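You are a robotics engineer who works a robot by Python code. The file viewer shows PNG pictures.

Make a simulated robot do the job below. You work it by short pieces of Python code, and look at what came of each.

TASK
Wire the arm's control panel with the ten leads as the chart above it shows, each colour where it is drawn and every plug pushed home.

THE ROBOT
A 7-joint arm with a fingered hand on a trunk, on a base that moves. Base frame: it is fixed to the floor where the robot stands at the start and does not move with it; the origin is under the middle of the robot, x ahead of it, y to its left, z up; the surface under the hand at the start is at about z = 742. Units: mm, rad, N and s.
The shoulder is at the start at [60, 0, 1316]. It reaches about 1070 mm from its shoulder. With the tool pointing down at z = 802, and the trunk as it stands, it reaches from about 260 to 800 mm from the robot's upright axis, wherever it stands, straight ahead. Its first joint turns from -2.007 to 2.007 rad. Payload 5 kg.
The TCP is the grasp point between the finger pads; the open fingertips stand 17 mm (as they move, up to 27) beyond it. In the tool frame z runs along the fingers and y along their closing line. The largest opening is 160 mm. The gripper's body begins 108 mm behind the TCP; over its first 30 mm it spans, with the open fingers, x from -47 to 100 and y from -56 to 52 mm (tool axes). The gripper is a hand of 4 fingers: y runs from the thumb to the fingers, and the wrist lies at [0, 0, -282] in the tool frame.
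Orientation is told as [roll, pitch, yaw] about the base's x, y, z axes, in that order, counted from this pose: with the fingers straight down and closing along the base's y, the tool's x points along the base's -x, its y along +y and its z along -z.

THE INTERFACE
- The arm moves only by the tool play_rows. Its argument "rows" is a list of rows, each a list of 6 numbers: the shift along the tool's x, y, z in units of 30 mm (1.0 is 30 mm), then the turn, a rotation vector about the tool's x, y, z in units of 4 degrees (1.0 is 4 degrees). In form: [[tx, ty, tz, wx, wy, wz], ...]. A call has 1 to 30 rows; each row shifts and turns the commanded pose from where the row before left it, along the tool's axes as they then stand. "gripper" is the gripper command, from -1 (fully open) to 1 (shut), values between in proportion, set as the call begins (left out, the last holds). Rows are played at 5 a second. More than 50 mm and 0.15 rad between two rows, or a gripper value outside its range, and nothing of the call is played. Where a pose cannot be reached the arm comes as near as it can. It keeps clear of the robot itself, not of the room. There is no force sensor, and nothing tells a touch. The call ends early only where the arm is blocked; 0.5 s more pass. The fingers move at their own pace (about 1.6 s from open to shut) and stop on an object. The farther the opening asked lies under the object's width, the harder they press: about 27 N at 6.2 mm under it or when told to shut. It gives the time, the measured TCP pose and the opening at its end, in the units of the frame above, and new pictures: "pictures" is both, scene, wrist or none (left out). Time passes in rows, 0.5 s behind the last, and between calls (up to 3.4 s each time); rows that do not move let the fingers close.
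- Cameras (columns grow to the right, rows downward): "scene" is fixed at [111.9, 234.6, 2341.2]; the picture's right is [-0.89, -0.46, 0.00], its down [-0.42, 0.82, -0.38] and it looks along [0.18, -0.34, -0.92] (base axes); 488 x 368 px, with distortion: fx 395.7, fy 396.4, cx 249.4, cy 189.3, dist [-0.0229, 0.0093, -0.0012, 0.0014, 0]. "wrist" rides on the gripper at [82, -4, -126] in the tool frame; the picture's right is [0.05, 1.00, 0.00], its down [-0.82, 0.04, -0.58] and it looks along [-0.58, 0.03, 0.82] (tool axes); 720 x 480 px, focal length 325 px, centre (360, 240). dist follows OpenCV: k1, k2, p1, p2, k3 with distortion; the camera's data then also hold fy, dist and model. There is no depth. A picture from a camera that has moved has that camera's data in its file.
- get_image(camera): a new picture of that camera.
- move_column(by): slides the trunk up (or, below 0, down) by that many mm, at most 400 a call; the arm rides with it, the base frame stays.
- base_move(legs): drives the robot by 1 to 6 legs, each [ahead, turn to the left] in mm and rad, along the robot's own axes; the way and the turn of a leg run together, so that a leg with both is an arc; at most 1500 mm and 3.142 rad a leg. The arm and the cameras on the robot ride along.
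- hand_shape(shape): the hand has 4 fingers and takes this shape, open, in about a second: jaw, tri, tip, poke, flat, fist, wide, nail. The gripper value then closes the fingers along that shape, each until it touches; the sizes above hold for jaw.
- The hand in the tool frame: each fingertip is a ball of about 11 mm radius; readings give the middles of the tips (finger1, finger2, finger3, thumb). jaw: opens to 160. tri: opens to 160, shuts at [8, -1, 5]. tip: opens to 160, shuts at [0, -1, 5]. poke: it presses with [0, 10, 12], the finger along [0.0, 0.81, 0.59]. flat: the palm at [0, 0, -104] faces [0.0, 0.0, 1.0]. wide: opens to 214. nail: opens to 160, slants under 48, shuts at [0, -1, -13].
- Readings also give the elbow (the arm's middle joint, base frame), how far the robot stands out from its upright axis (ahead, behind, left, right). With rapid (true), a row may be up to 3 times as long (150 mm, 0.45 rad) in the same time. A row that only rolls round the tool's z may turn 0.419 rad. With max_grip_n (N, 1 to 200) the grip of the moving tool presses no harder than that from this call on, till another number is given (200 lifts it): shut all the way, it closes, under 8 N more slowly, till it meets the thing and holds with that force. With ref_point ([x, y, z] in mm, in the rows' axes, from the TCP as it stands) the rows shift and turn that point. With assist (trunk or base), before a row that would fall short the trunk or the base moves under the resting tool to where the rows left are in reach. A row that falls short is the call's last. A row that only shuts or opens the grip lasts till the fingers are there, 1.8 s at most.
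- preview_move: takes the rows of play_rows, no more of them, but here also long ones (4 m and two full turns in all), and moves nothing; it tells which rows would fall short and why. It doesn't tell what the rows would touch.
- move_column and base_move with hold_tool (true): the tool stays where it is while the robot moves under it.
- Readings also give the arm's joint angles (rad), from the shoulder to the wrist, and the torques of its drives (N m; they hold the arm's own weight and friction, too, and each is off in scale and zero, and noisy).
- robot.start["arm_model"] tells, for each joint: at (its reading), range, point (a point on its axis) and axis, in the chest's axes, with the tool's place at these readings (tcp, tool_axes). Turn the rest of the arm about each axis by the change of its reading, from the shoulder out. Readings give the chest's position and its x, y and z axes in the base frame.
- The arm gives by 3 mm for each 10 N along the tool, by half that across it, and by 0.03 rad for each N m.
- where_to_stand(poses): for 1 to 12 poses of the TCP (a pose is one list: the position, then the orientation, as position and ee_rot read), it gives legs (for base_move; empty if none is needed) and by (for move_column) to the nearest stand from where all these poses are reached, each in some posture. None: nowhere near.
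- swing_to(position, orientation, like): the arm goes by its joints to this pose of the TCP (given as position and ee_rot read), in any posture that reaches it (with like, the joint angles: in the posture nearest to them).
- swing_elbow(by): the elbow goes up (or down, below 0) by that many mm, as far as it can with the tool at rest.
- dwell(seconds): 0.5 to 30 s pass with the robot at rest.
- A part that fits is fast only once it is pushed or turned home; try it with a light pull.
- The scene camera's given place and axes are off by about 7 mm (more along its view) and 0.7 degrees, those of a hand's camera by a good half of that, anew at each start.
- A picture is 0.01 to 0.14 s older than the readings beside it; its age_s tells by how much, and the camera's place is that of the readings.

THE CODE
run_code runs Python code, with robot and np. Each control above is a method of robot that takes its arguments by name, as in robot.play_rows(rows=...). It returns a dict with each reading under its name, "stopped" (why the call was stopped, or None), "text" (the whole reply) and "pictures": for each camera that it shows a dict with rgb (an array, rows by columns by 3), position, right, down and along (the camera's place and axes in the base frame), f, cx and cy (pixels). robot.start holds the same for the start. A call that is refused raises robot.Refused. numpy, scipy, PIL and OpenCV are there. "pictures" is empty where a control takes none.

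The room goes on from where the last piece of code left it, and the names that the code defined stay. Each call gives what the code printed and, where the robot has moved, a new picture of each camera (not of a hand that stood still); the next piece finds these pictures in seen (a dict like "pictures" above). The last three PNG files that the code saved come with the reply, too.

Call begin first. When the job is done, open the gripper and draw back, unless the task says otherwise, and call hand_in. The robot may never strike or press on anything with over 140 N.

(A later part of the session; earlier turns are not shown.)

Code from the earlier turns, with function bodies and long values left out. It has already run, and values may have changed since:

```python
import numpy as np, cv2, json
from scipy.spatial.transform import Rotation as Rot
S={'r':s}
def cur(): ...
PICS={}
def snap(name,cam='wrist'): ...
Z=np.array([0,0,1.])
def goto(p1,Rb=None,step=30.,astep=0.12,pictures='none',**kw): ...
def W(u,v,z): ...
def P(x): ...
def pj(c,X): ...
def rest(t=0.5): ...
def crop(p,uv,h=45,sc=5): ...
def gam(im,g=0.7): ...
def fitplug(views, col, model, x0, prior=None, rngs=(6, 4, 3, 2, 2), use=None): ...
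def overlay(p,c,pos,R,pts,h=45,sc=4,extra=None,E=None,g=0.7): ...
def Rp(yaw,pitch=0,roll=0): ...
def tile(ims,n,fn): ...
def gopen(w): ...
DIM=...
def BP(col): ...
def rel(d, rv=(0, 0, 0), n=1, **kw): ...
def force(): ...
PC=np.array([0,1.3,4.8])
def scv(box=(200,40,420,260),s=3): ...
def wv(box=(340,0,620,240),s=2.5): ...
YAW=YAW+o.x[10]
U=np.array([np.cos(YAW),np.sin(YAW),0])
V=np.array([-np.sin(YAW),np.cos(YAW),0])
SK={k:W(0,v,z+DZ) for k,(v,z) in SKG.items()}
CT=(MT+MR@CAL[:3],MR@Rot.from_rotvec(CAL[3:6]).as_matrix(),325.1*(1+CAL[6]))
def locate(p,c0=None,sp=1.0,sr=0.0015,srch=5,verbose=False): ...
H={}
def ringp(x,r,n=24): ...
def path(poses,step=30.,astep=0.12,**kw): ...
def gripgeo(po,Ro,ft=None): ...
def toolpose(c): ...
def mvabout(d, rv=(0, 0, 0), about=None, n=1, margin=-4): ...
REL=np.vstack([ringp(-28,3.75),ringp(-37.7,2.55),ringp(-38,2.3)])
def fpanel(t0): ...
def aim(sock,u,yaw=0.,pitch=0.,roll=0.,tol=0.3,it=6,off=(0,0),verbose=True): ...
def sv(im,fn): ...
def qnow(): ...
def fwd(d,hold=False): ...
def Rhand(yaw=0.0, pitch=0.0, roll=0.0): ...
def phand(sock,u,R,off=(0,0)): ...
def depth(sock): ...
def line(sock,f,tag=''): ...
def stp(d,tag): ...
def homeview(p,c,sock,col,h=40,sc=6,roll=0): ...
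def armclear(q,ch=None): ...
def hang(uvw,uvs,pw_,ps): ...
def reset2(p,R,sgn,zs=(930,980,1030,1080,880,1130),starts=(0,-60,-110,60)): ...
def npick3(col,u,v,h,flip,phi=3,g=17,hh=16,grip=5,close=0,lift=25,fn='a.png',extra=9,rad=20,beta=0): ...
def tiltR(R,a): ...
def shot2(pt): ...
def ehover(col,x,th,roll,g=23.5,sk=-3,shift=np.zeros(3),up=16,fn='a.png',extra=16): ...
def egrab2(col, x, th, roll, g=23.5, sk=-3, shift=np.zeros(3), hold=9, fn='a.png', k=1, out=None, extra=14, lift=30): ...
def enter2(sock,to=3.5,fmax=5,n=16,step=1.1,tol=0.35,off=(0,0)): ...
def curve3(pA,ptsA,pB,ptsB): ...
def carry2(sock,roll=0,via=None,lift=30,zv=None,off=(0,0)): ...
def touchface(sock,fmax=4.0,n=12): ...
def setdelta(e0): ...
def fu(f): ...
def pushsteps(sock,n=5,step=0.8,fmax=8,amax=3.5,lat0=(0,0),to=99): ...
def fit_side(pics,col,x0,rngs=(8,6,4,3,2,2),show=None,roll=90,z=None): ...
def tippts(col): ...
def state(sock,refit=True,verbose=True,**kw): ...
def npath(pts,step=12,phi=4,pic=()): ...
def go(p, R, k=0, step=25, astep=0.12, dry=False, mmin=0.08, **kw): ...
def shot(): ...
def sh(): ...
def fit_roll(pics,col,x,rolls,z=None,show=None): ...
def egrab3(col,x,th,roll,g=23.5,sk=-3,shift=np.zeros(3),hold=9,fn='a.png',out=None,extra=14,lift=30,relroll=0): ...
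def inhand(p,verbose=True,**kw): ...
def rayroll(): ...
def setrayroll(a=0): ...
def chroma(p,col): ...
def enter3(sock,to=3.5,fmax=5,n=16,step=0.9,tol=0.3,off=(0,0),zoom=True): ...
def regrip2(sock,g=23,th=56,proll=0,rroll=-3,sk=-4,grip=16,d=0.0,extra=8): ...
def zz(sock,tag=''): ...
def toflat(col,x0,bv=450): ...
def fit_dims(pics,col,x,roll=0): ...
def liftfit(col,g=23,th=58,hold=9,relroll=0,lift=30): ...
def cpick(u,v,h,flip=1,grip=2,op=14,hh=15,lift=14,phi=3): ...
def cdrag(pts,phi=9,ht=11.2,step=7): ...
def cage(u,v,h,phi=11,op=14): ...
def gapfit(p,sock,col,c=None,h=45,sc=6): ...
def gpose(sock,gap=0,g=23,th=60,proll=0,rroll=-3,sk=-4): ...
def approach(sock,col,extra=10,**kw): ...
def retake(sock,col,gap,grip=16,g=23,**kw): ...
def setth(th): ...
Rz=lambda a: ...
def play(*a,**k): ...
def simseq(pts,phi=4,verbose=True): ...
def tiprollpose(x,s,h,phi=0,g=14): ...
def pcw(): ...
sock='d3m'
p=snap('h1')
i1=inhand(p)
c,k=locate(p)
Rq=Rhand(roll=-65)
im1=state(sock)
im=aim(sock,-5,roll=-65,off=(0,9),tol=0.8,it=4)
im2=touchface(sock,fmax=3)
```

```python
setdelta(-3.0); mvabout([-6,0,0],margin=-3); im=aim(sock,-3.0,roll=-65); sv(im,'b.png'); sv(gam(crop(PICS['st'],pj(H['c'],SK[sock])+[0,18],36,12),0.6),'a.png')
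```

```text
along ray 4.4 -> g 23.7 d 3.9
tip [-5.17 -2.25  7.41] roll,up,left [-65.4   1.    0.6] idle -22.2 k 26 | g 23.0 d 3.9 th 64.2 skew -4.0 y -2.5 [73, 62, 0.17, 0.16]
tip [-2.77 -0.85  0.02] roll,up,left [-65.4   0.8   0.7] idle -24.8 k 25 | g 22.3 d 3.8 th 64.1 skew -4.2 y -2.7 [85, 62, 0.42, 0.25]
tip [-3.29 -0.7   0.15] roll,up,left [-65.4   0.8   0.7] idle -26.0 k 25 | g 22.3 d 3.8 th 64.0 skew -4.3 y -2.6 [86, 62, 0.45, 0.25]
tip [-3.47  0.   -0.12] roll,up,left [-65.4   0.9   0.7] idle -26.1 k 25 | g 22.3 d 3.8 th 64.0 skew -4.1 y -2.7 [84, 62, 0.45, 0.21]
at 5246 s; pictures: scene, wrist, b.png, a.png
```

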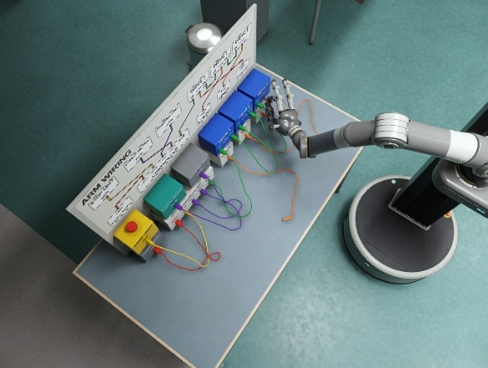

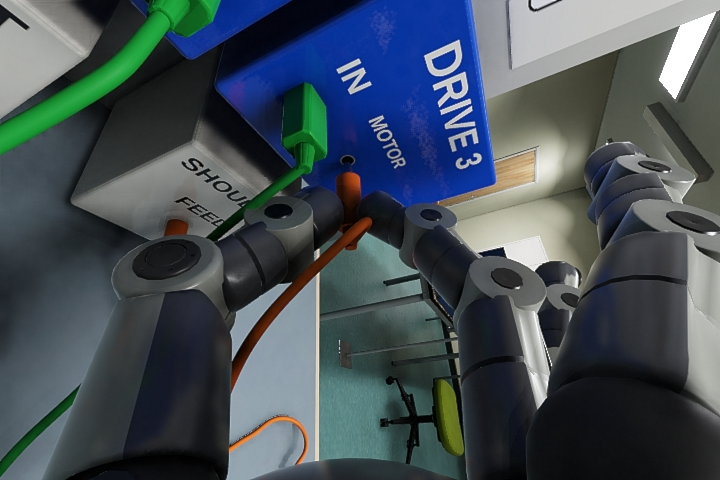

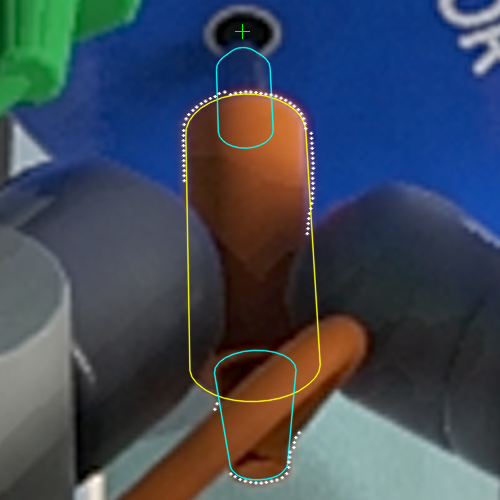

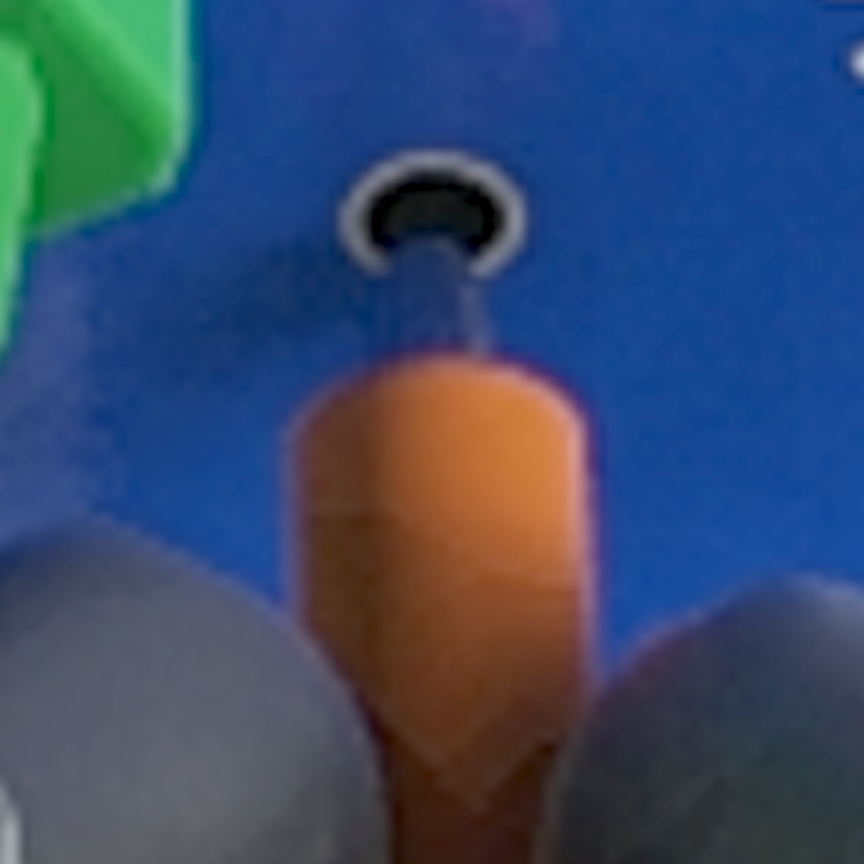

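```python
print(enter3(sock,to=4.5,fmax=5,n=18))
```

```text
dep -2.1 e [-2.4  0.8 -0.3] ang [-65.4   0.8   0.8] idle -25 F [-0.1  0.1 -0.2] | g 22.3 d 3.8 th 63.9 skew -4.3 y -2.6 [84, 6 0.19
 dep -2.0 e [-2.4  0.7 -0.2] ang [-65.4   0.9   0.9] idle -25 F [-0.4  0.2 -0.7] | g 22.3 d 3.8 th 63.9 skew -4.2 y -2.7 [84, 6 0.16
 dep -2.1 e [-2.2  0.4  0.1] ang [-65.4   0.9   1. ] idle -25 F [ 1.   0.1 -0.6] | g 22.3 d 3.8 th 63.8 skew -4.3 y -2.6 [83, 6 0.18
 dep -2.8 e [-2.2 -0.5 -0. ] ang [-65.4   0.9   1. ] idle -25 F [ 1.  -0.1 -0.7] | g 22.3 d 3.8 th 63.8 skew -4.2 y -2.7 [85, 6 0.21
 dep -2.8 e [-2.2 -0.5  0. ] ang [-65.4   1.1   1. ] idle -25 F [ 0.7 -0.2 -0.6] | g 22.3 d 3.8 th 63.7 skew -4.1 y -2.7 [84, 6 0.18
 dep -2.5 e [-2.1 -0.4  0.3] ang [-65.4   1.    1.1] idle -25 F [ 1.7 -0.  -1. ] | g 22.3 d 3.8 th 63.7 skew -4.3 y -2.6 [84, 6 0.19
 dep -1.7 e [-1.6 -0.   0.5] ang [-65.5   0.7   1.3] idle -24 F [-2.  -0.1  0.3] | g 22.2 d 3.8 th 63.6 skew -4.6 y -2.6 [88, 6 0.21
 dep -1.1 e [-1.3  0.3  0.4] ang [-65.5   1.1   1.2] idle -24 F [-1.2 -0.2  0.3] | g 22.2 d 3.9 th 63.6 skew -4.2 y -2.6 [86, 6 0.23
 dep -0.6 e [-0.7  0.3  0.2] ang [-65.4   1.2   1.1] idle -23 F [-0.1 -0.2 -1.1] | g 22.0 d 3.9 th 63.5 skew -4.0 y -2.5 [86, 6 0.16
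 dep -0.1 e [ 0.2 -0.1 -0. ] ang [-65.4   1.5   1. ] idle -21 F [-1.5 -0.1 -0.8] | g 22.2 d 3.8 th 63.4 skew -3.8 y -2.4 [84, 6 0.21
 dep 0.2 e [ 0.5 -0.1  0. ] ang [-65.4   1.9   0.9] idle -17 F [-5.  -0.3  0.7] | g 22.0 d 3.8 th 63.3 skew -3.3 y -2.3 [84, 5 0.19
 dep 0.8 e [0.9 0.1 0.1] ang [-65.4   2.1   0.9] idle -16 F [-4.7 -0.4 -0. ] | g 21.9 d 3.8 th 63.3 skew -3.1 y -2.3 [85, 5 0.18
 dep 1.6 e [1.4 0.4 0.4] ang [-65.4   1.7   1.1] idle -15 F [-4.4  0.1 -1.6] | g 21.5 d 3.9 th 63.2 skew -3.6 y -2.2 [82, 5 0.22
1.6141069992422592
at 5252 s; pictures: scene, wrist, a.png
```

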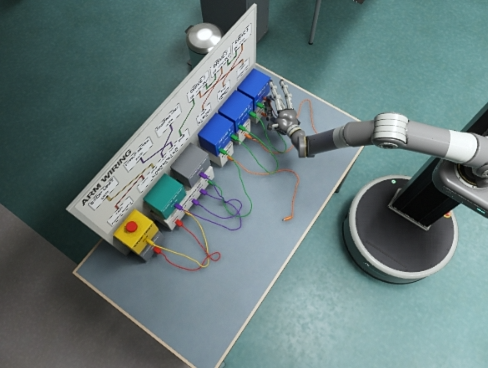

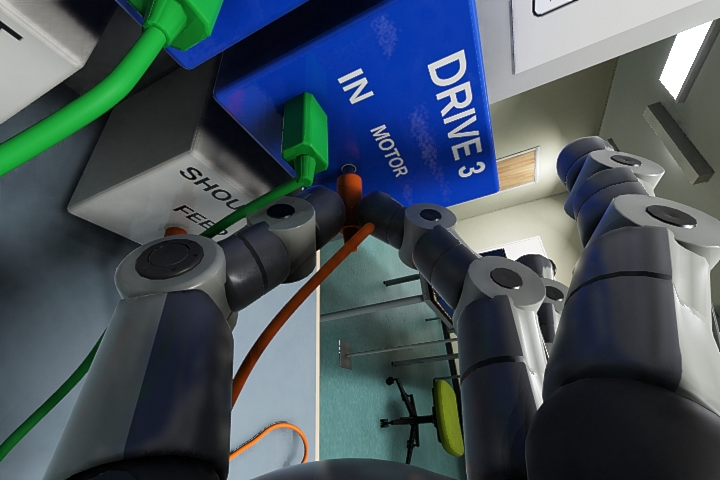

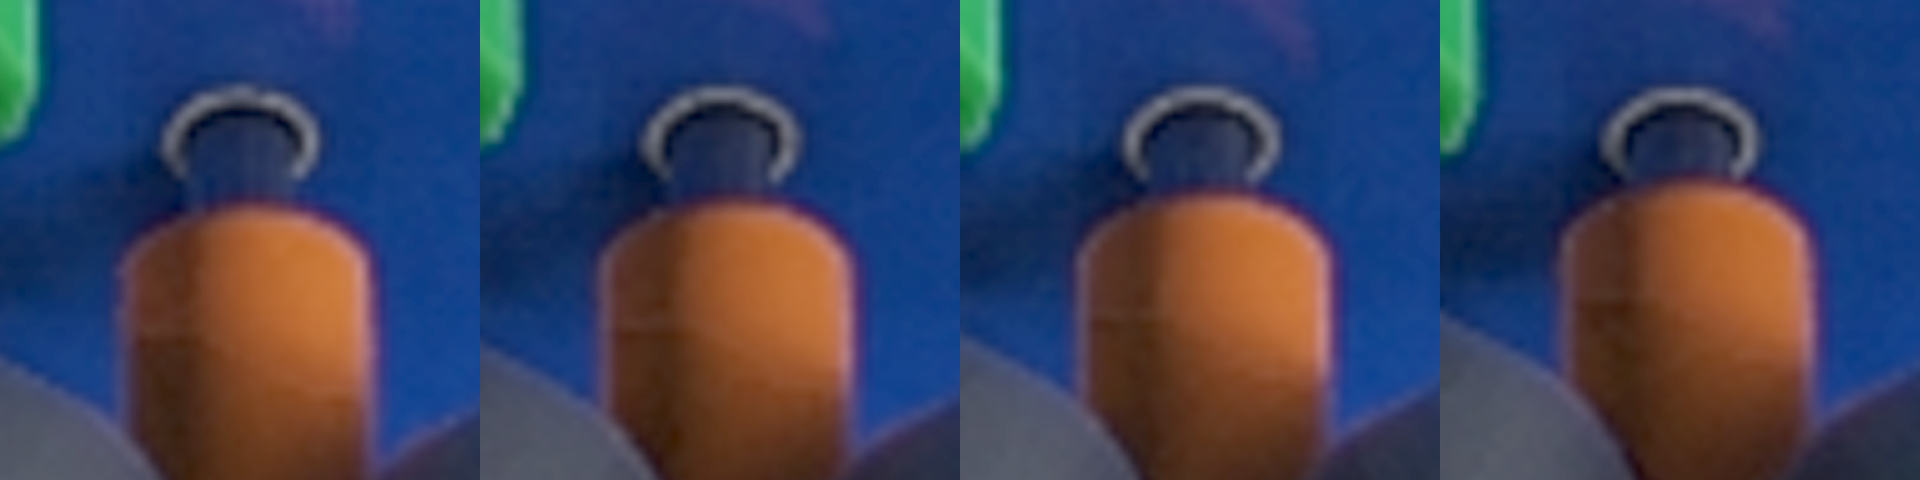

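```python
pushsteps(sock,n=6,step=0.9,fmax=9,to=4.5,amax=5)
```

```text
fu -6.1 o 3.3 dep 1.7 e [1.4 0.6 0.4] ang [-65.4   1.9   1.1] idle -15 F [-4.9 -0.  -1. ] | g 21.6 d 3.9 th 63.2 skew -3.4 y -2.3 [83, 5 0.2
fu -8.6 o 3.3 dep 1.9 e [1.5 0.6 0.4] ang [-65.4   1.7   1.2] idle -15 F [-7.4  0.1 -1. ] | g 21.3 d 3.9 th 63.2 skew -3.7 y -2.2 [82, 5 0.19
fu 0.6 o 1.4 dep 2.8 e [0.1 2.9 2.2] ang [-65.4   3.    0.7] idle -12 F [-2.4  2.9  2.5] | g 18.1 d 3.9 th 63.1 skew -2.4 y -2.9 [42, 1 0.24
fu -2.0 o 0.2 dep 1.9 e [-1.3  3.6  2.8] ang [-65.4   3.    0.8] idle -11 F [-4.2  2.   1.8] | g 15.5 d 3.9 th 63.1 skew -2.4 y -2.9 [56, 1 0.34
fu -3.0 o 0.1 dep 1.9 e [-1.5  3.8  2.7] ang [-65.4   2.4   1. ] idle -11 F [-4.8  1.4  1.5] | g 15.1 d 3.9 th 63.2 skew -3.0 y -2.8 [62, 1 0.28
fu -4.2 o 0.1 dep 2.1 e [-1.5  4.2  2.7] ang [-65.4   1.5   1.4] idle -10 F [-5.8  2.5  1.3] | g 13.9 d 3.9 th 63.3 skew -3.9 y -3.1 [57, 7 0.21
at 5256 s; pictures: scene, wrist, a.png
```

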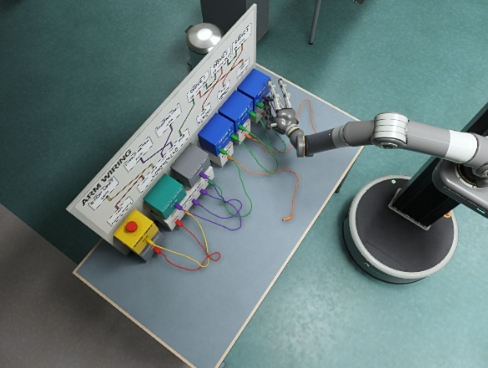

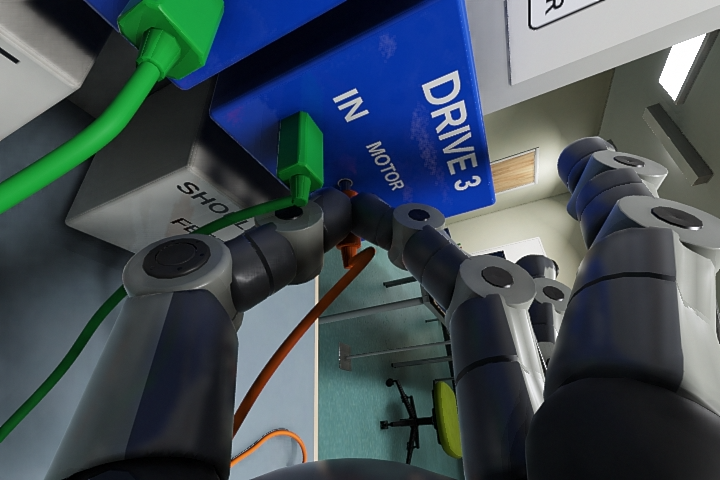

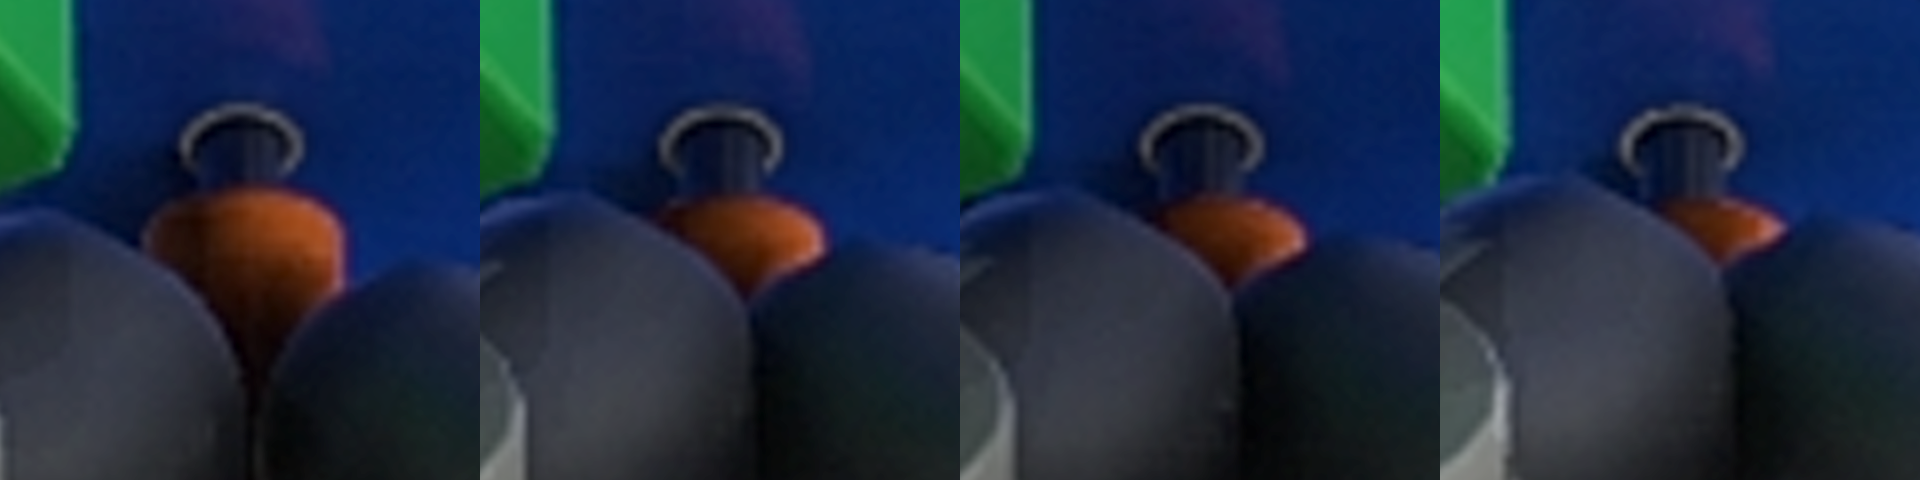

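```python
i0=gam(crop(snap('q'),(350,215),70,5),0.55)
play([[0]*6],gripper=gopen(18),margin=-9); rest(); p=snap('q'); i1=gam(crop(p,(350,215),70,5),0.55); print(fpanel(H['t0']).round(1))
tile([i0,i1],2,'a.png')
```

```text
[-0.7 -0.2 -0.4]
at 5257 s; pictures: scene, wrist, a.png
```

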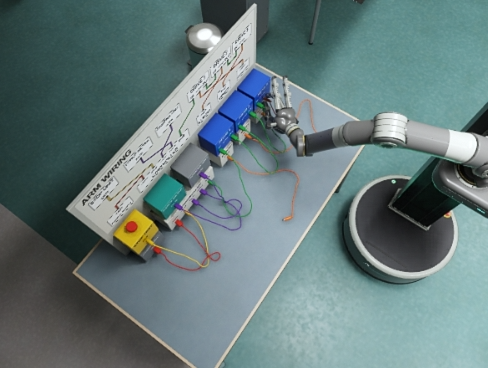

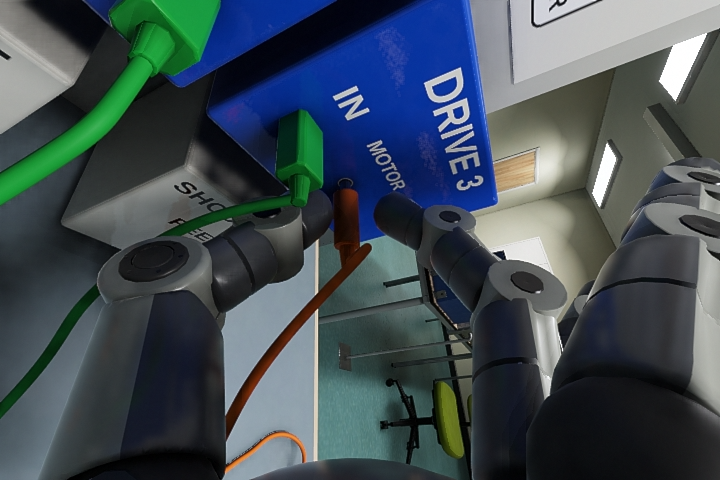

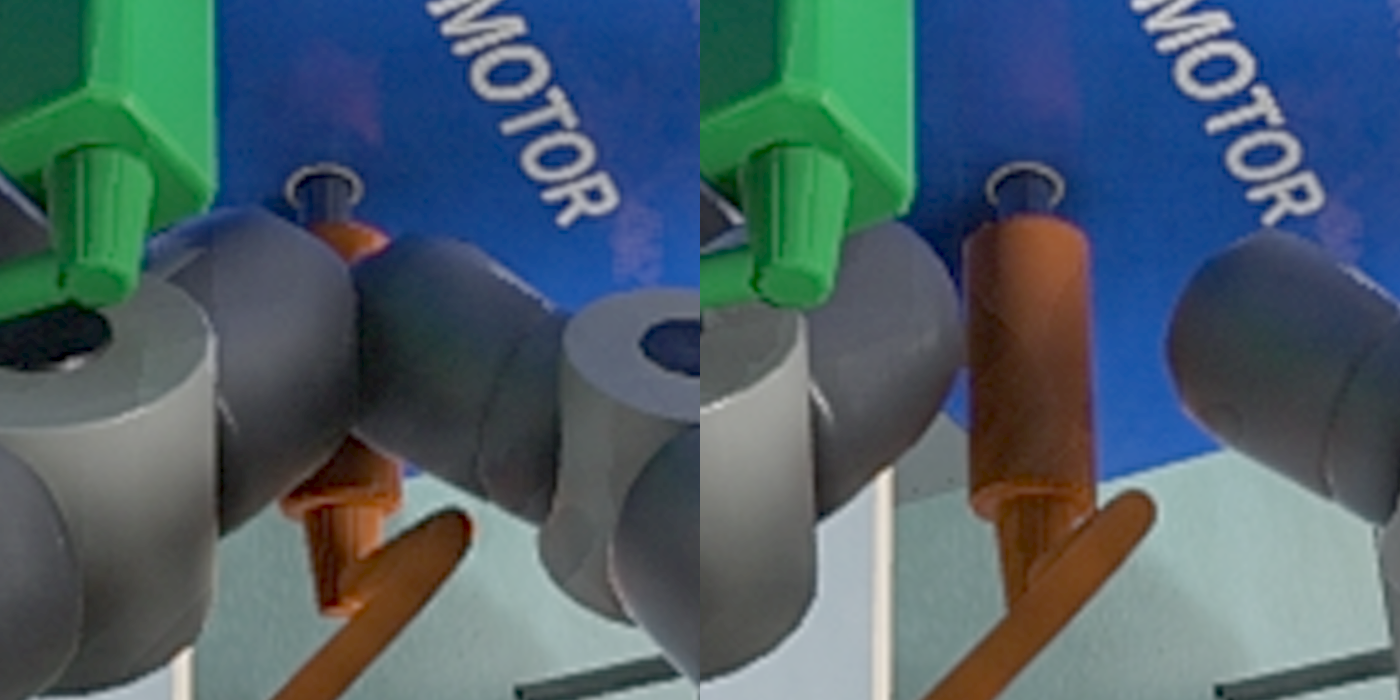

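```python
def hangfit(p,sock,col='orange',dep0=2.0,ang0=(0,0),show='a.png'):
    c,k=locate(p); L=DIM[col][4]
    def pose(y):
        Rr=Rp(YAW+y[1],y[2]); return SK[sock]+V*y[3]+Z*y[4]+Rr[:,0]*(y[0]-L),Rr
    model=lambda y:(*pose(y),BP(col))
    use=lambda X,xy:~((X[:,0]<-26)&(np.hypot(X[:,1],X[:,2])<7)&False)
    y0=np.r_[dep0,np.radians(ang0),0,0]
    y,inf=fitplug([(p,c)],col,model,y0,lambda y:np.r_[(y[0]-dep0)/3,y[1]/.3,y[2]/.3,y[3]/.3,y[4]/.3],(6,4,3,2,2),use)
    fr,Rr=pose(y); print('k',k,'dep %.1f'%y[0],'yaw,pitch',np.degrees(y[1:3]).round(1),y[3:].round(1),inf['n'],round(inf['med'],2))
    im=overlay(p,c,fr,Rr,BP(col),h=55,sc=7,extra=[fr+tippts(col)@Rr.T,fr+REL@Rr.T,fr+ringp(-28,6)@Rr.T],g=0.55)
    return fr,Rr,c,im
res=[hangfit(p,sock,ang0=a_) for a_ in ((0,0),(12,-6))]
tile([r_[3] for r_ in res],2,'a.png')
c=res[0][2]; tp,tR=toolpose(c); ft=tp+np.array(S['r']['fingertips'])@tR.T
print([ (P(f_)-P(SK[sock])).round(1) for f_ in ft[[1,3]]], (P(c[0])-P(SK[sock])).round(0))
for r_ in res: print((P(r_[0]-23*r_[1][:,0])-P(SK[sock])).round(1))
```

```text
k 20 dep 2.9 yaw,pitch [7.1 5.4] [-0.1  0.5] 63 0.14
k 20 dep 2.8 yaw,pitch [7.  5.3] [-0.1  0.5] 63 0.13
[array([-22.2,  -7. ,  23.6]), array([-21.9,  14.6, -13.1])] [-106.  116.   55.]
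[-29.3  -3.7  -2.3]
[-29.3  -3.7  -2.3]
at 5257 s; pictures: a.png
```

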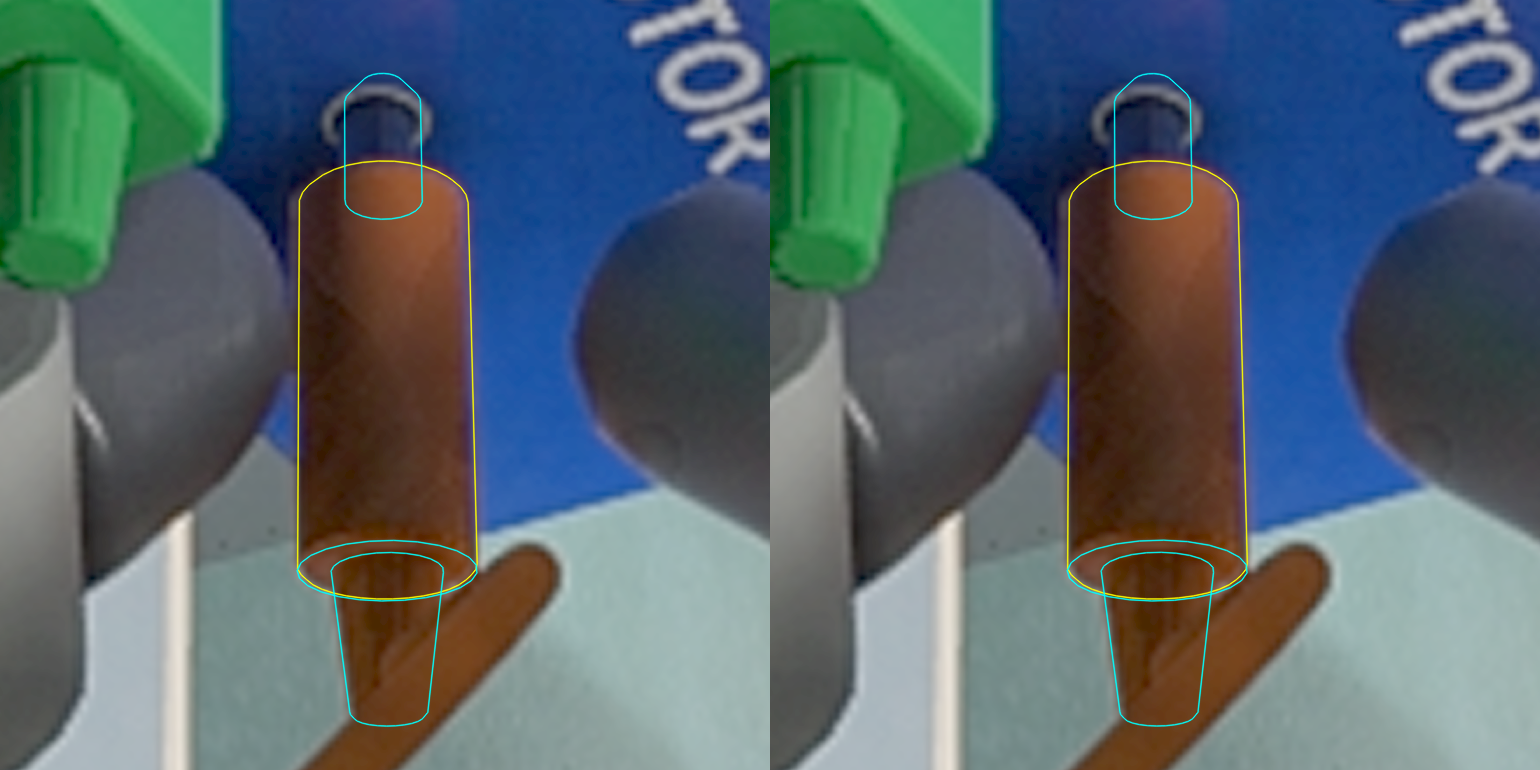

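```python
print(PC)
fr,Rr=res[0][:2]
play([[0]*6],gripper=gopen(23),margin=-9); Rq=cur()[1]
def goto_cam(pg,Rq,it=2):
    p=snap('rg'); c,k=locate(p); tp,tR=toolpose(c); goto(pg+cur()[0]-tp,Rq,3,0.03,margin=-9); rest()
    for i in range(it):
        p=snap('rg'); c,k=locate(p); tp,tR=toolpose(c)
        if np.linalg.norm(pg-tp)>0.6: rel(pg-tp,margin=-9); rest()
pg=fr-23.5*Rr[:,0]-tR@PC
goto_cam(pg,Rq); p=snap('rg'); fr,Rr,c,im=hangfit(p,sock,dep0=2.9,ang0=(7,5)); sv(im,'a.png')
tp,tR=toolpose(c); ft=tp+np.array(S['r']['fingertips'])@tR.T
print([ (P(f_)-P(SK[sock])).round(1) for f_ in ft[[1,3]]], (P(fr-23.5*Rr[:,0])-P(SK[sock])).round(1), gripgeo(CT[0]+CT[1]@c[1].T@(fr-c[0]),CT[1]@c[1].T@Rr@Rot.from_euler('x',np.radians(-65)).as_matrix()))
```

```text
[0.  1.3 4.8]
k 23 dep -1.2 yaw,pitch [0.2 2.5] [3.3 2.2] 90 0.45
[array([-29. , -13.5,  16. ]), array([-28.8,   7.7, -23.9])] [-34.2   3.2   0.8] (np.float64(18.443491016882483), np.float64(-7.635115001006092))
at 5260 s; pictures: scene, wrist, a.png
```

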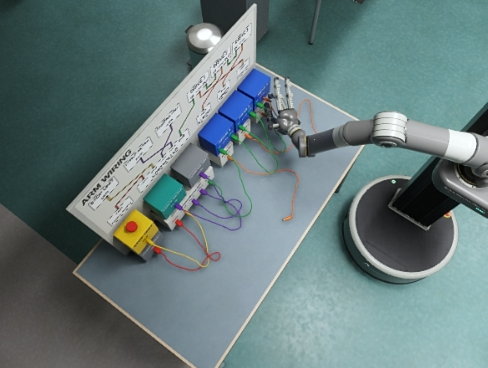

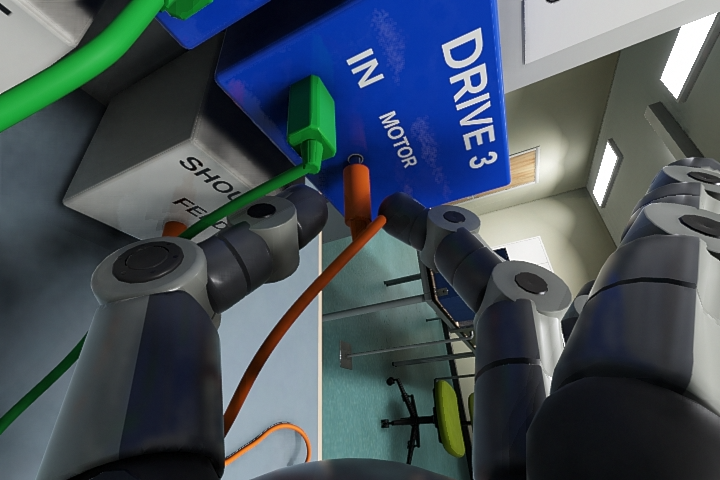

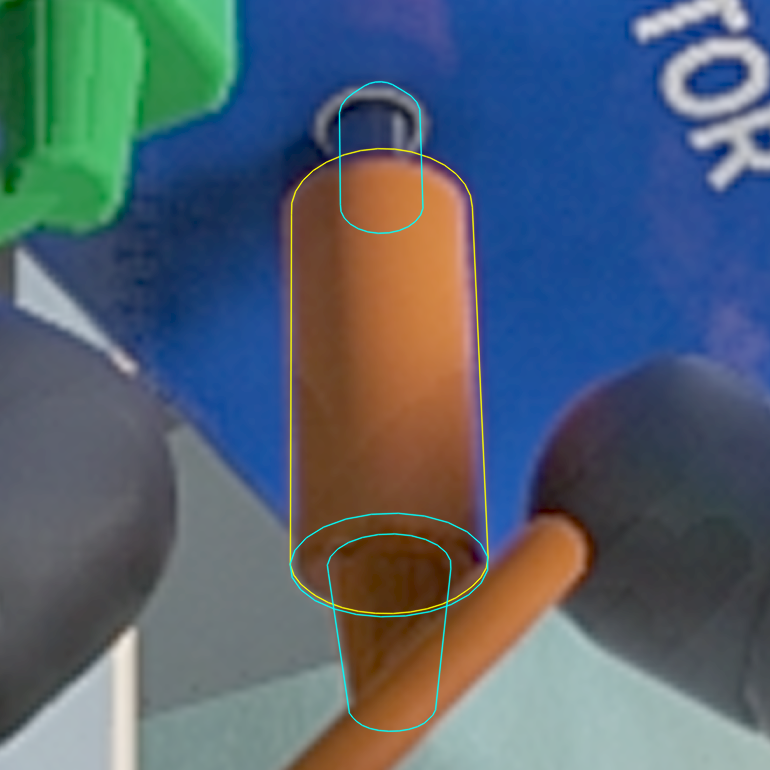

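```python
fr,Rr=res[0][:2]
sv(overlay(p,c,fr,Rr,BP('orange'),h=55,sc=7,extra=[fr+tippts('orange')@Rr.T,fr+REL@Rr.T,fr+ringp(-28,6)@Rr.T],g=0.55),'a.png')
Rm_=Rr@Rot.from_euler('x',np.radians(-65)).as_matrix()
hp_=CT[0]+CT[1]@c[1].T@(fr-c[0]); hR_=CT[1]@c[1].T@Rm_
print(gripgeo(hp_,hR_),(hp_-23*hR_[:,0]).round(1),S['r']['fingertips'],np.degrees([np.arctan2(hR_[2,0],hR_[0,0]),np.arcsin(hR_[1,0])]).round(1))
```

```text
(np.float64(22.671838733092326), np.float64(-0.03163943582129906)) [-0.1  1.2  5.4] [[29.8, 123.9, -14.4], [0.6, 21.8, 7.3], [-30.2, 123.7, -12.4], [-0.6, -23.3, 4.0]] [56.3 -3.1]
at 5260 s; pictures: a.png
```

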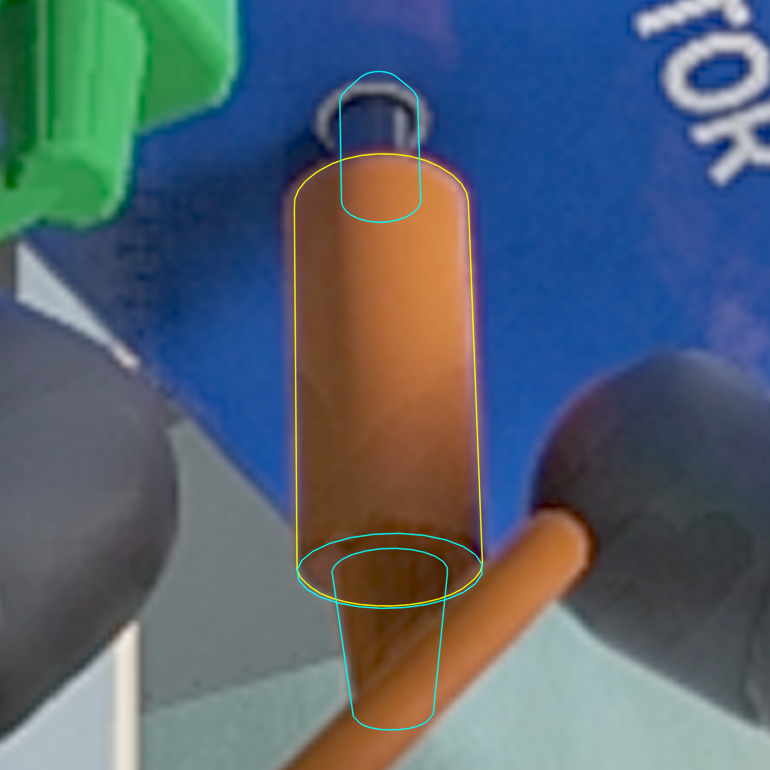

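```python
H['t0']=force()[1]
H.update(hp=hp_,hR=hR_,g=22.7,d=-0.5,sd=0.3,sg=0.8); H['kw']=dict(sa=(0.004,0.03,0.05))
play([[0]*6]*3,gripper=1,max_grip_n=4,margin=-9); rest(); im=state(sock); line(sock,fpanel(H['t0']),'o %.1f'%S['r']['opening']); print(S['r']['fingertips'])
tile([gam(im,0.6),cv2.resize(gam(crop(PICS['st'],(350,200),50,5),0.55),(500,500))],2,'a.png')
```

```text
tip [ 2.97  0.49 -0.34] roll,up,left [-64.8   5.6   5.3] idle -24.3 k 23 | g 22.7 d -0.5 th 57.8 skew -2.1 y -0.6 [100, 80, 0.26, 0.25]
o 7.3 dep 2.3 e [ 3.   0.5 -0.3] ang [-64.8   5.6   5.3] idle -24 F [1.4 0.2 0.1] | g 22.7 d -0.5 th 57.8 skew -2.1 y -0.6 [100, 0.25
[[30.0, 113.8, -5.4], [0.2, 14.0, 6.0], [-30.6, 107.0, -0.3], [0.4, -17.0, 4.7]]
at 5262 s; pictures: scene, wrist, a.png
```

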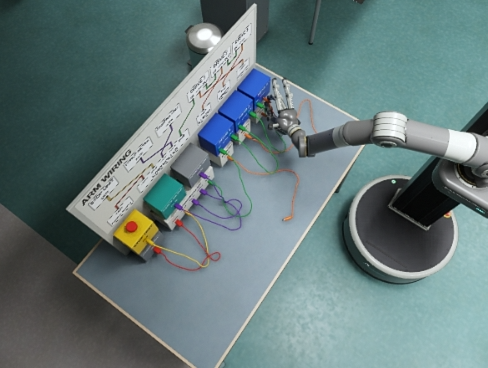

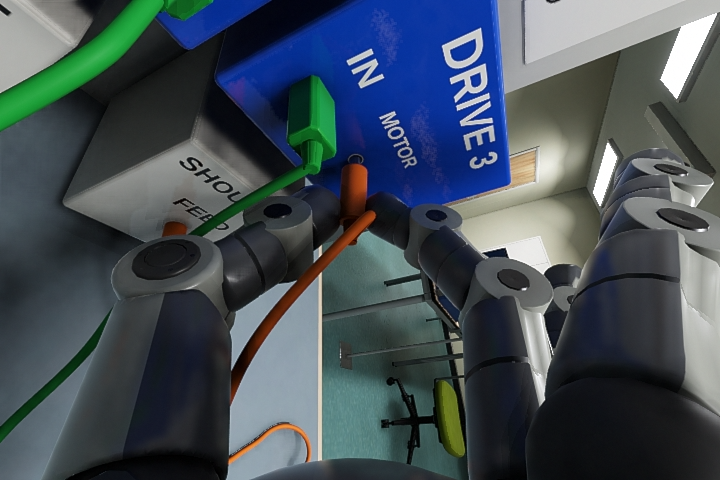

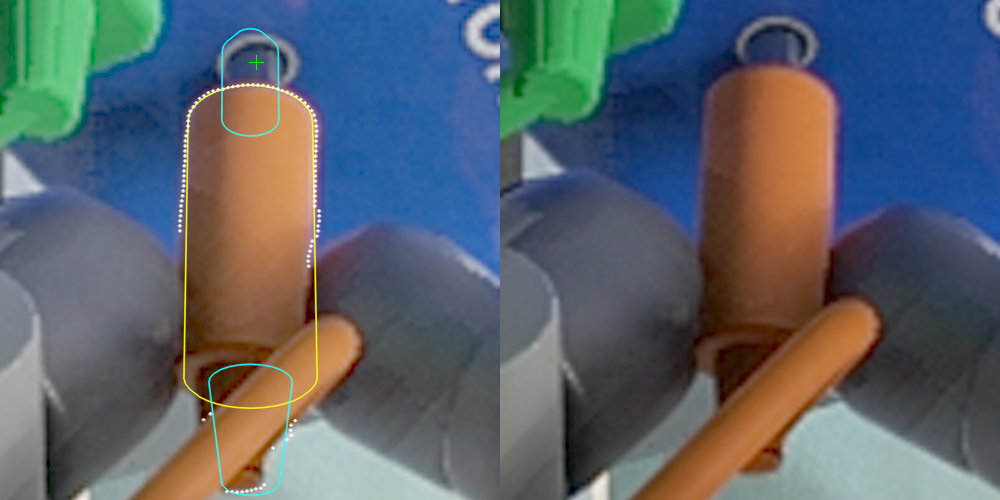

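```python
def pinchpos(sock):
    ft=np.array(S['r']['fingertips'])[[1,3]]; b=np.array([0,ft[:,1].mean()+0.9,ft[:,2].mean()])
    return P(H['tp']+H['tR']@b)-P(SK[sock])
def zline(sock,tag=''):
    state(sock,verbose=False); f=fpanel(H['t0']); pc_=pinchpos(sock)
    print(tag,'o %.1f'%S['r']['opening'],'pinch',pc_.round(1),'dep %.1f'%depth(sock),'ang',H['ang'][1:].round(1),'idle %.0f'%H['idle'],'F',f.round(1),'fu %.1f'%fu(f),'k',H['k'],'|',H['txt'][:34])
    return pc_,f,gam(crop(PICS['st'],pj(H['c'],SK[sock])+[0,28],45,5),0.6)
def centre(sock,n=5,tol=0.4,ims=None):
    for i in range(n):
        pc_,f,im=zline(sock,'cen')
        if ims is not None: ims.append(im)
        if np.abs(pc_[1:]).max()<tol: break
        mvabout([0.15,*np.clip(-0.8*pc_[1:],-1.3,1.3)],margin=-8)
ims=[]; centre(sock,ims=ims); tile(ims[-4:],4,'a.png')
```

```text
cen o 7.3 pinch [-28.9  -2.9  -3.8] dep 2.2 ang [7.3 3.1] idle -24 F [1.4 0.2 0.1] fu 1.5 k 23 | g 23.0 d -0.5 th 59.0 skew 0.5 y -
cen o 7.3 pinch [-29.1  -2.5  -3.4] dep 2.2 ang [6.8 2. ] idle -24 F [ 2.6 -0.1 -0.7] fu 1.8 k 23 | g 23.0 d -0.5 th 60.2 skew 0.4 y -
cen o 7.7 pinch [-29.1  -0.8  -2.1] dep 2.8 ang [ 4.7 -0.2] idle -24 F [ 0.5 -0.1 -1. ] fu -0.7 k 23 | g 22.8 d -0.5 th 63.1 skew -0.3 y 
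cen o 7.8 pinch [-29.1   0.3  -0.7] dep 3.1 ang [ 2.4 -2.3] idle -24 F [ 1.3 -0.4 -1.7] fu -0.7 k 23 | g 22.6 d -0.5 th 66.0 skew -1.4 y 
cen o 7.5 pinch [-29.    0.6  -0.1] dep 3.1 ang [ 1.6 -3.2] idle -24 F [-1.5  0.3 -1.1] fu -2.8 k 24 | g 22.5 d -0.5 th 67.2 skew -1.7 y
at 5264 s; pictures: scene, wrist, a.png
```

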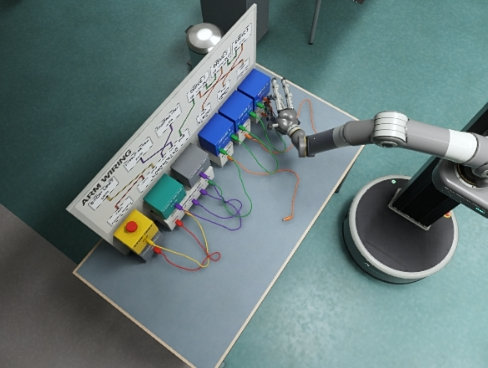

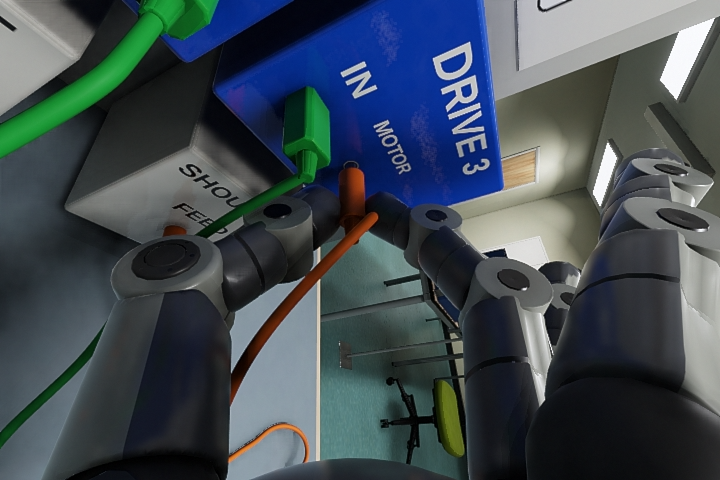

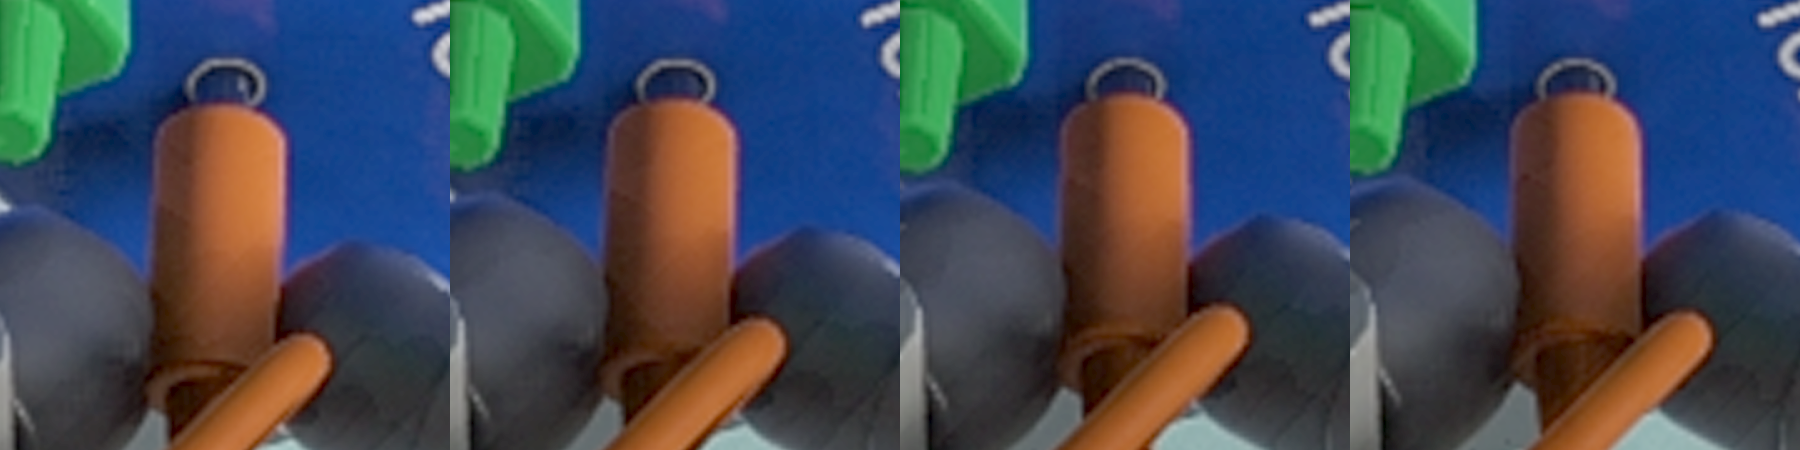

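```python
def strview(sock,dep,p=None,c=None,h=45,sc=7):
    p=PICS['st'] if p is None else p; c=H['c'] if c is None else c
    fr=SK[sock]+U*(dep-9.5); Rr=Rp(YAW)
    return overlay(p,c,fr,Rr,BP('orange'),h=h,sc=sc,extra=[fr+REL@Rr.T,fr+ringp(-28,6)@Rr.T],g=0.5)
tile([strview(sock,3.0),strview(sock,3.6)],2,'a.png')
```

```text
at 5264 s; pictures: a.png
```

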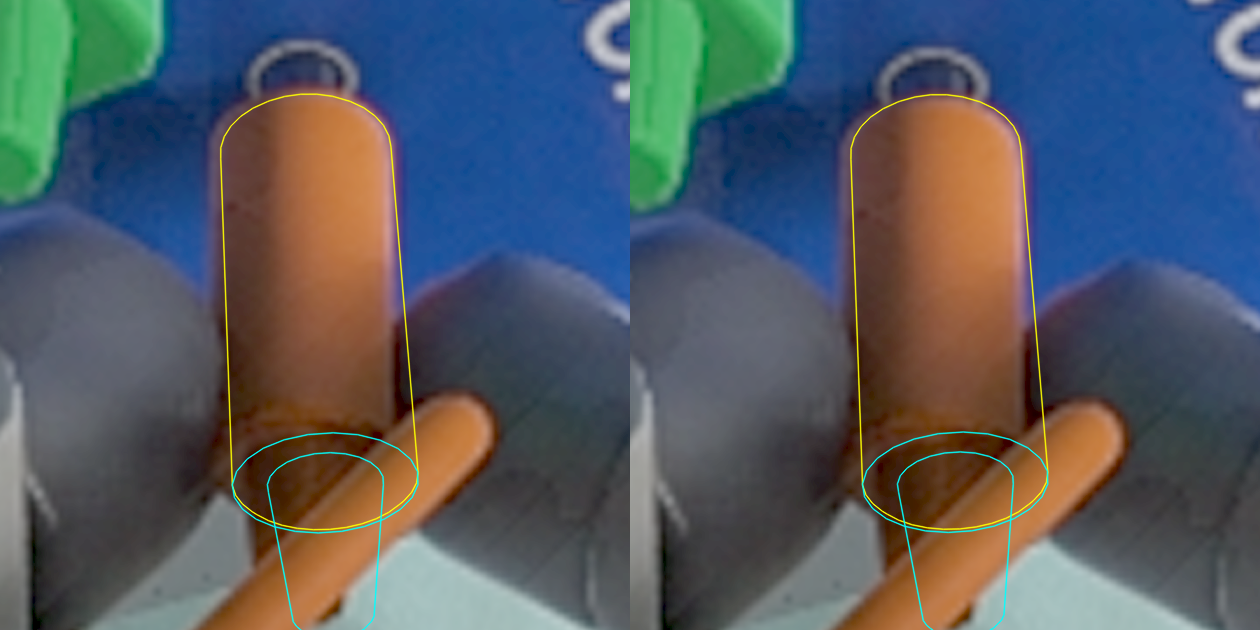

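```python
ims=[]
for d_ in ([0.2,-1.3,0.2],[0.2,-1.0,0.1]):
    mvabout(d_,margin=-8); zline(sock); ims.append(strview(sock,3.3))
tile(ims,2,'a.png')
```

```text
o 7.6 pinch [-28.9  -1.8   0.8] dep 2.4 ang [-1.1 -1. ] idle -24 F [-0.6  0.7 -1.3] fu -2.2 k 23 | g 22.8 d -0.6 th 66.5 skew -5.1 y 
 o 7.6 pinch [-28.8  -2.1   0.7] dep 2.3 ang [-1.1 -0.3] idle -24 F [-2.2  0.6 -0.7] fu -3.0 k 23 | g 22.7 d -0.6 th 65.9 skew -5.4 y
at 5265 s; pictures: scene, wrist, a.png
```

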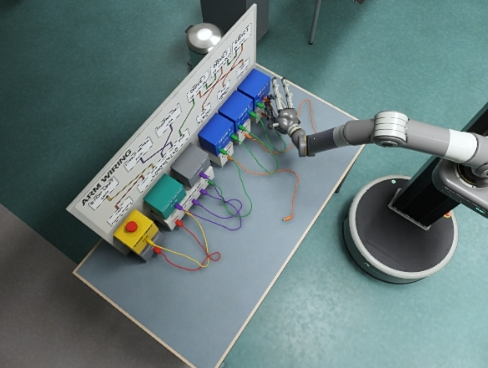

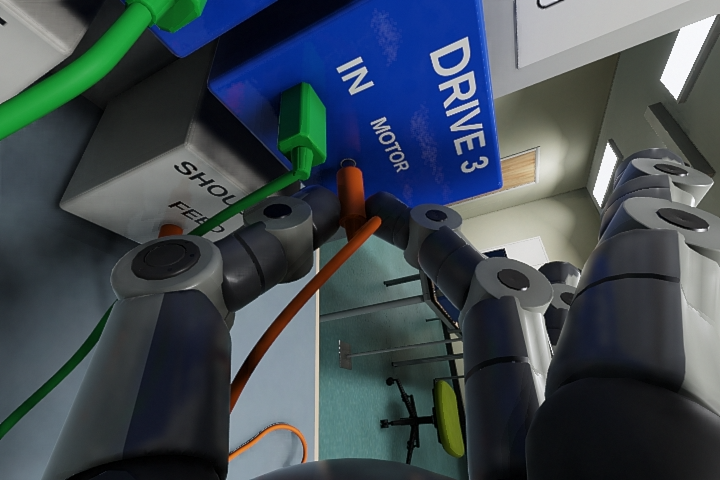

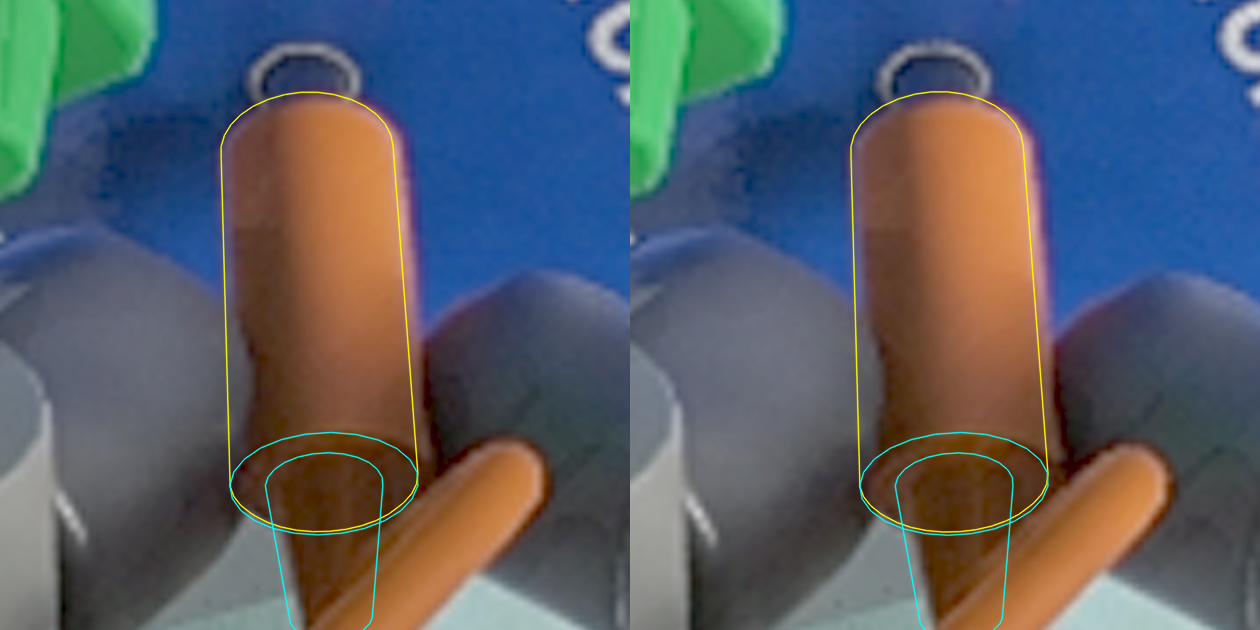

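```python
play([[0]*6]*2,gripper=1,max_grip_n=14,margin=-9); rest()
H['kw']=dict(sa=(0.004,0.01,0.03))
def opush(sock,n,step,fmax,lat=(0,0),to=9.4,omin=5.0):
    ims=[]; pc_,f,im=zline(sock,'start')
    for i in range(n):
        mvabout([step,*np.clip(-0.5*(pc_[1:]-lat),-.5,.5)],margin=-6); pc_,f,im=zline(sock,'push'); ims.append(strview(sock,min(9.5,depth(sock)+0.5),sc=5))
        if fu(f)<-fmax or f[0]<-fmax or depth(sock)>to or S['r']['opening']<omin: break
    tile(ims[-4:],len(ims[-4:]),'a.png')
opush(sock,7,1.1,12,lat=(-1.6,0.1))
```

```text
start o 7.4 pinch [-29.   -2.5   0.7] dep 2.2 ang [-1.  -0.2] idle -20 F [-1.   0.1 -0.3] fu -1.4 k 23 | g 23.1 d -0.6 th 65.7 skew -5.4 y 
push o 7.4 pinch [-28.8  -2.5   0.6] dep 2.2 ang [-1.  -0.1] idle -20 F [-2.4  0.3 -1. ] fu -3.6 k 23 | g 22.9 d -0.6 th 65.6 skew -5.4 y 
push o 7.4 pinch [-28.   -1.7   0.2] dep 3.2 ang [-0.1 -0.5] idle -19 F [-3.8 -0.1 -0.7] fu -4.6 k 23 | g 22.5 d -0.5 th 65.5 skew -4.5 y 
push o 7.4 pinch [-27.5  -1.8   0.2] dep 3.6 ang [-0.1 -0.5] idle -18 F [-6.4 -0.4  0.3] fu -6.0 k 23 | g 22.6 d -0.5 th 65.4 skew -4.5 y 
push o 7.4 pinch [-27.2  -1.7   0.1] dep 3.9 ang [ 0.  -0.4] idle -18 F [-6.5 -1.   0.1] fu -6.4 k 23 | g 22.5 d -0.5 th 65.4 skew -4.5 y 
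push o 7.4 pinch [-26.8  -1.3   0.2] dep 4.4 ang [ 0.1 -0.5] idle -18 F [-8.7 -0.5  0.1] fu -8.6 k 23 | g 22.2 d -0.5 th 65.4 skew -4.4 y 
push o 7.4 pinch [-26.1  -1.4   0.1] dep 5.0 ang [ 0.3 -0.6] idle -17 F [-11.1  -0.9   0.5] fu -10.5 k 23 | g 22.2 d -0.5 th 65.4 skew -4.2 y 
push o 7.4 pinch [-25.   -1.7   0.1] dep 6.8 ang [ 1.  -0.8] idle -16 F [-9.5 -0.6 -1.2] fu -10.9 k 23 | g 23.1 d -0.6 th 65.2 skew -3.4 y
at 5269 s; pictures: scene, wrist, a.png
```

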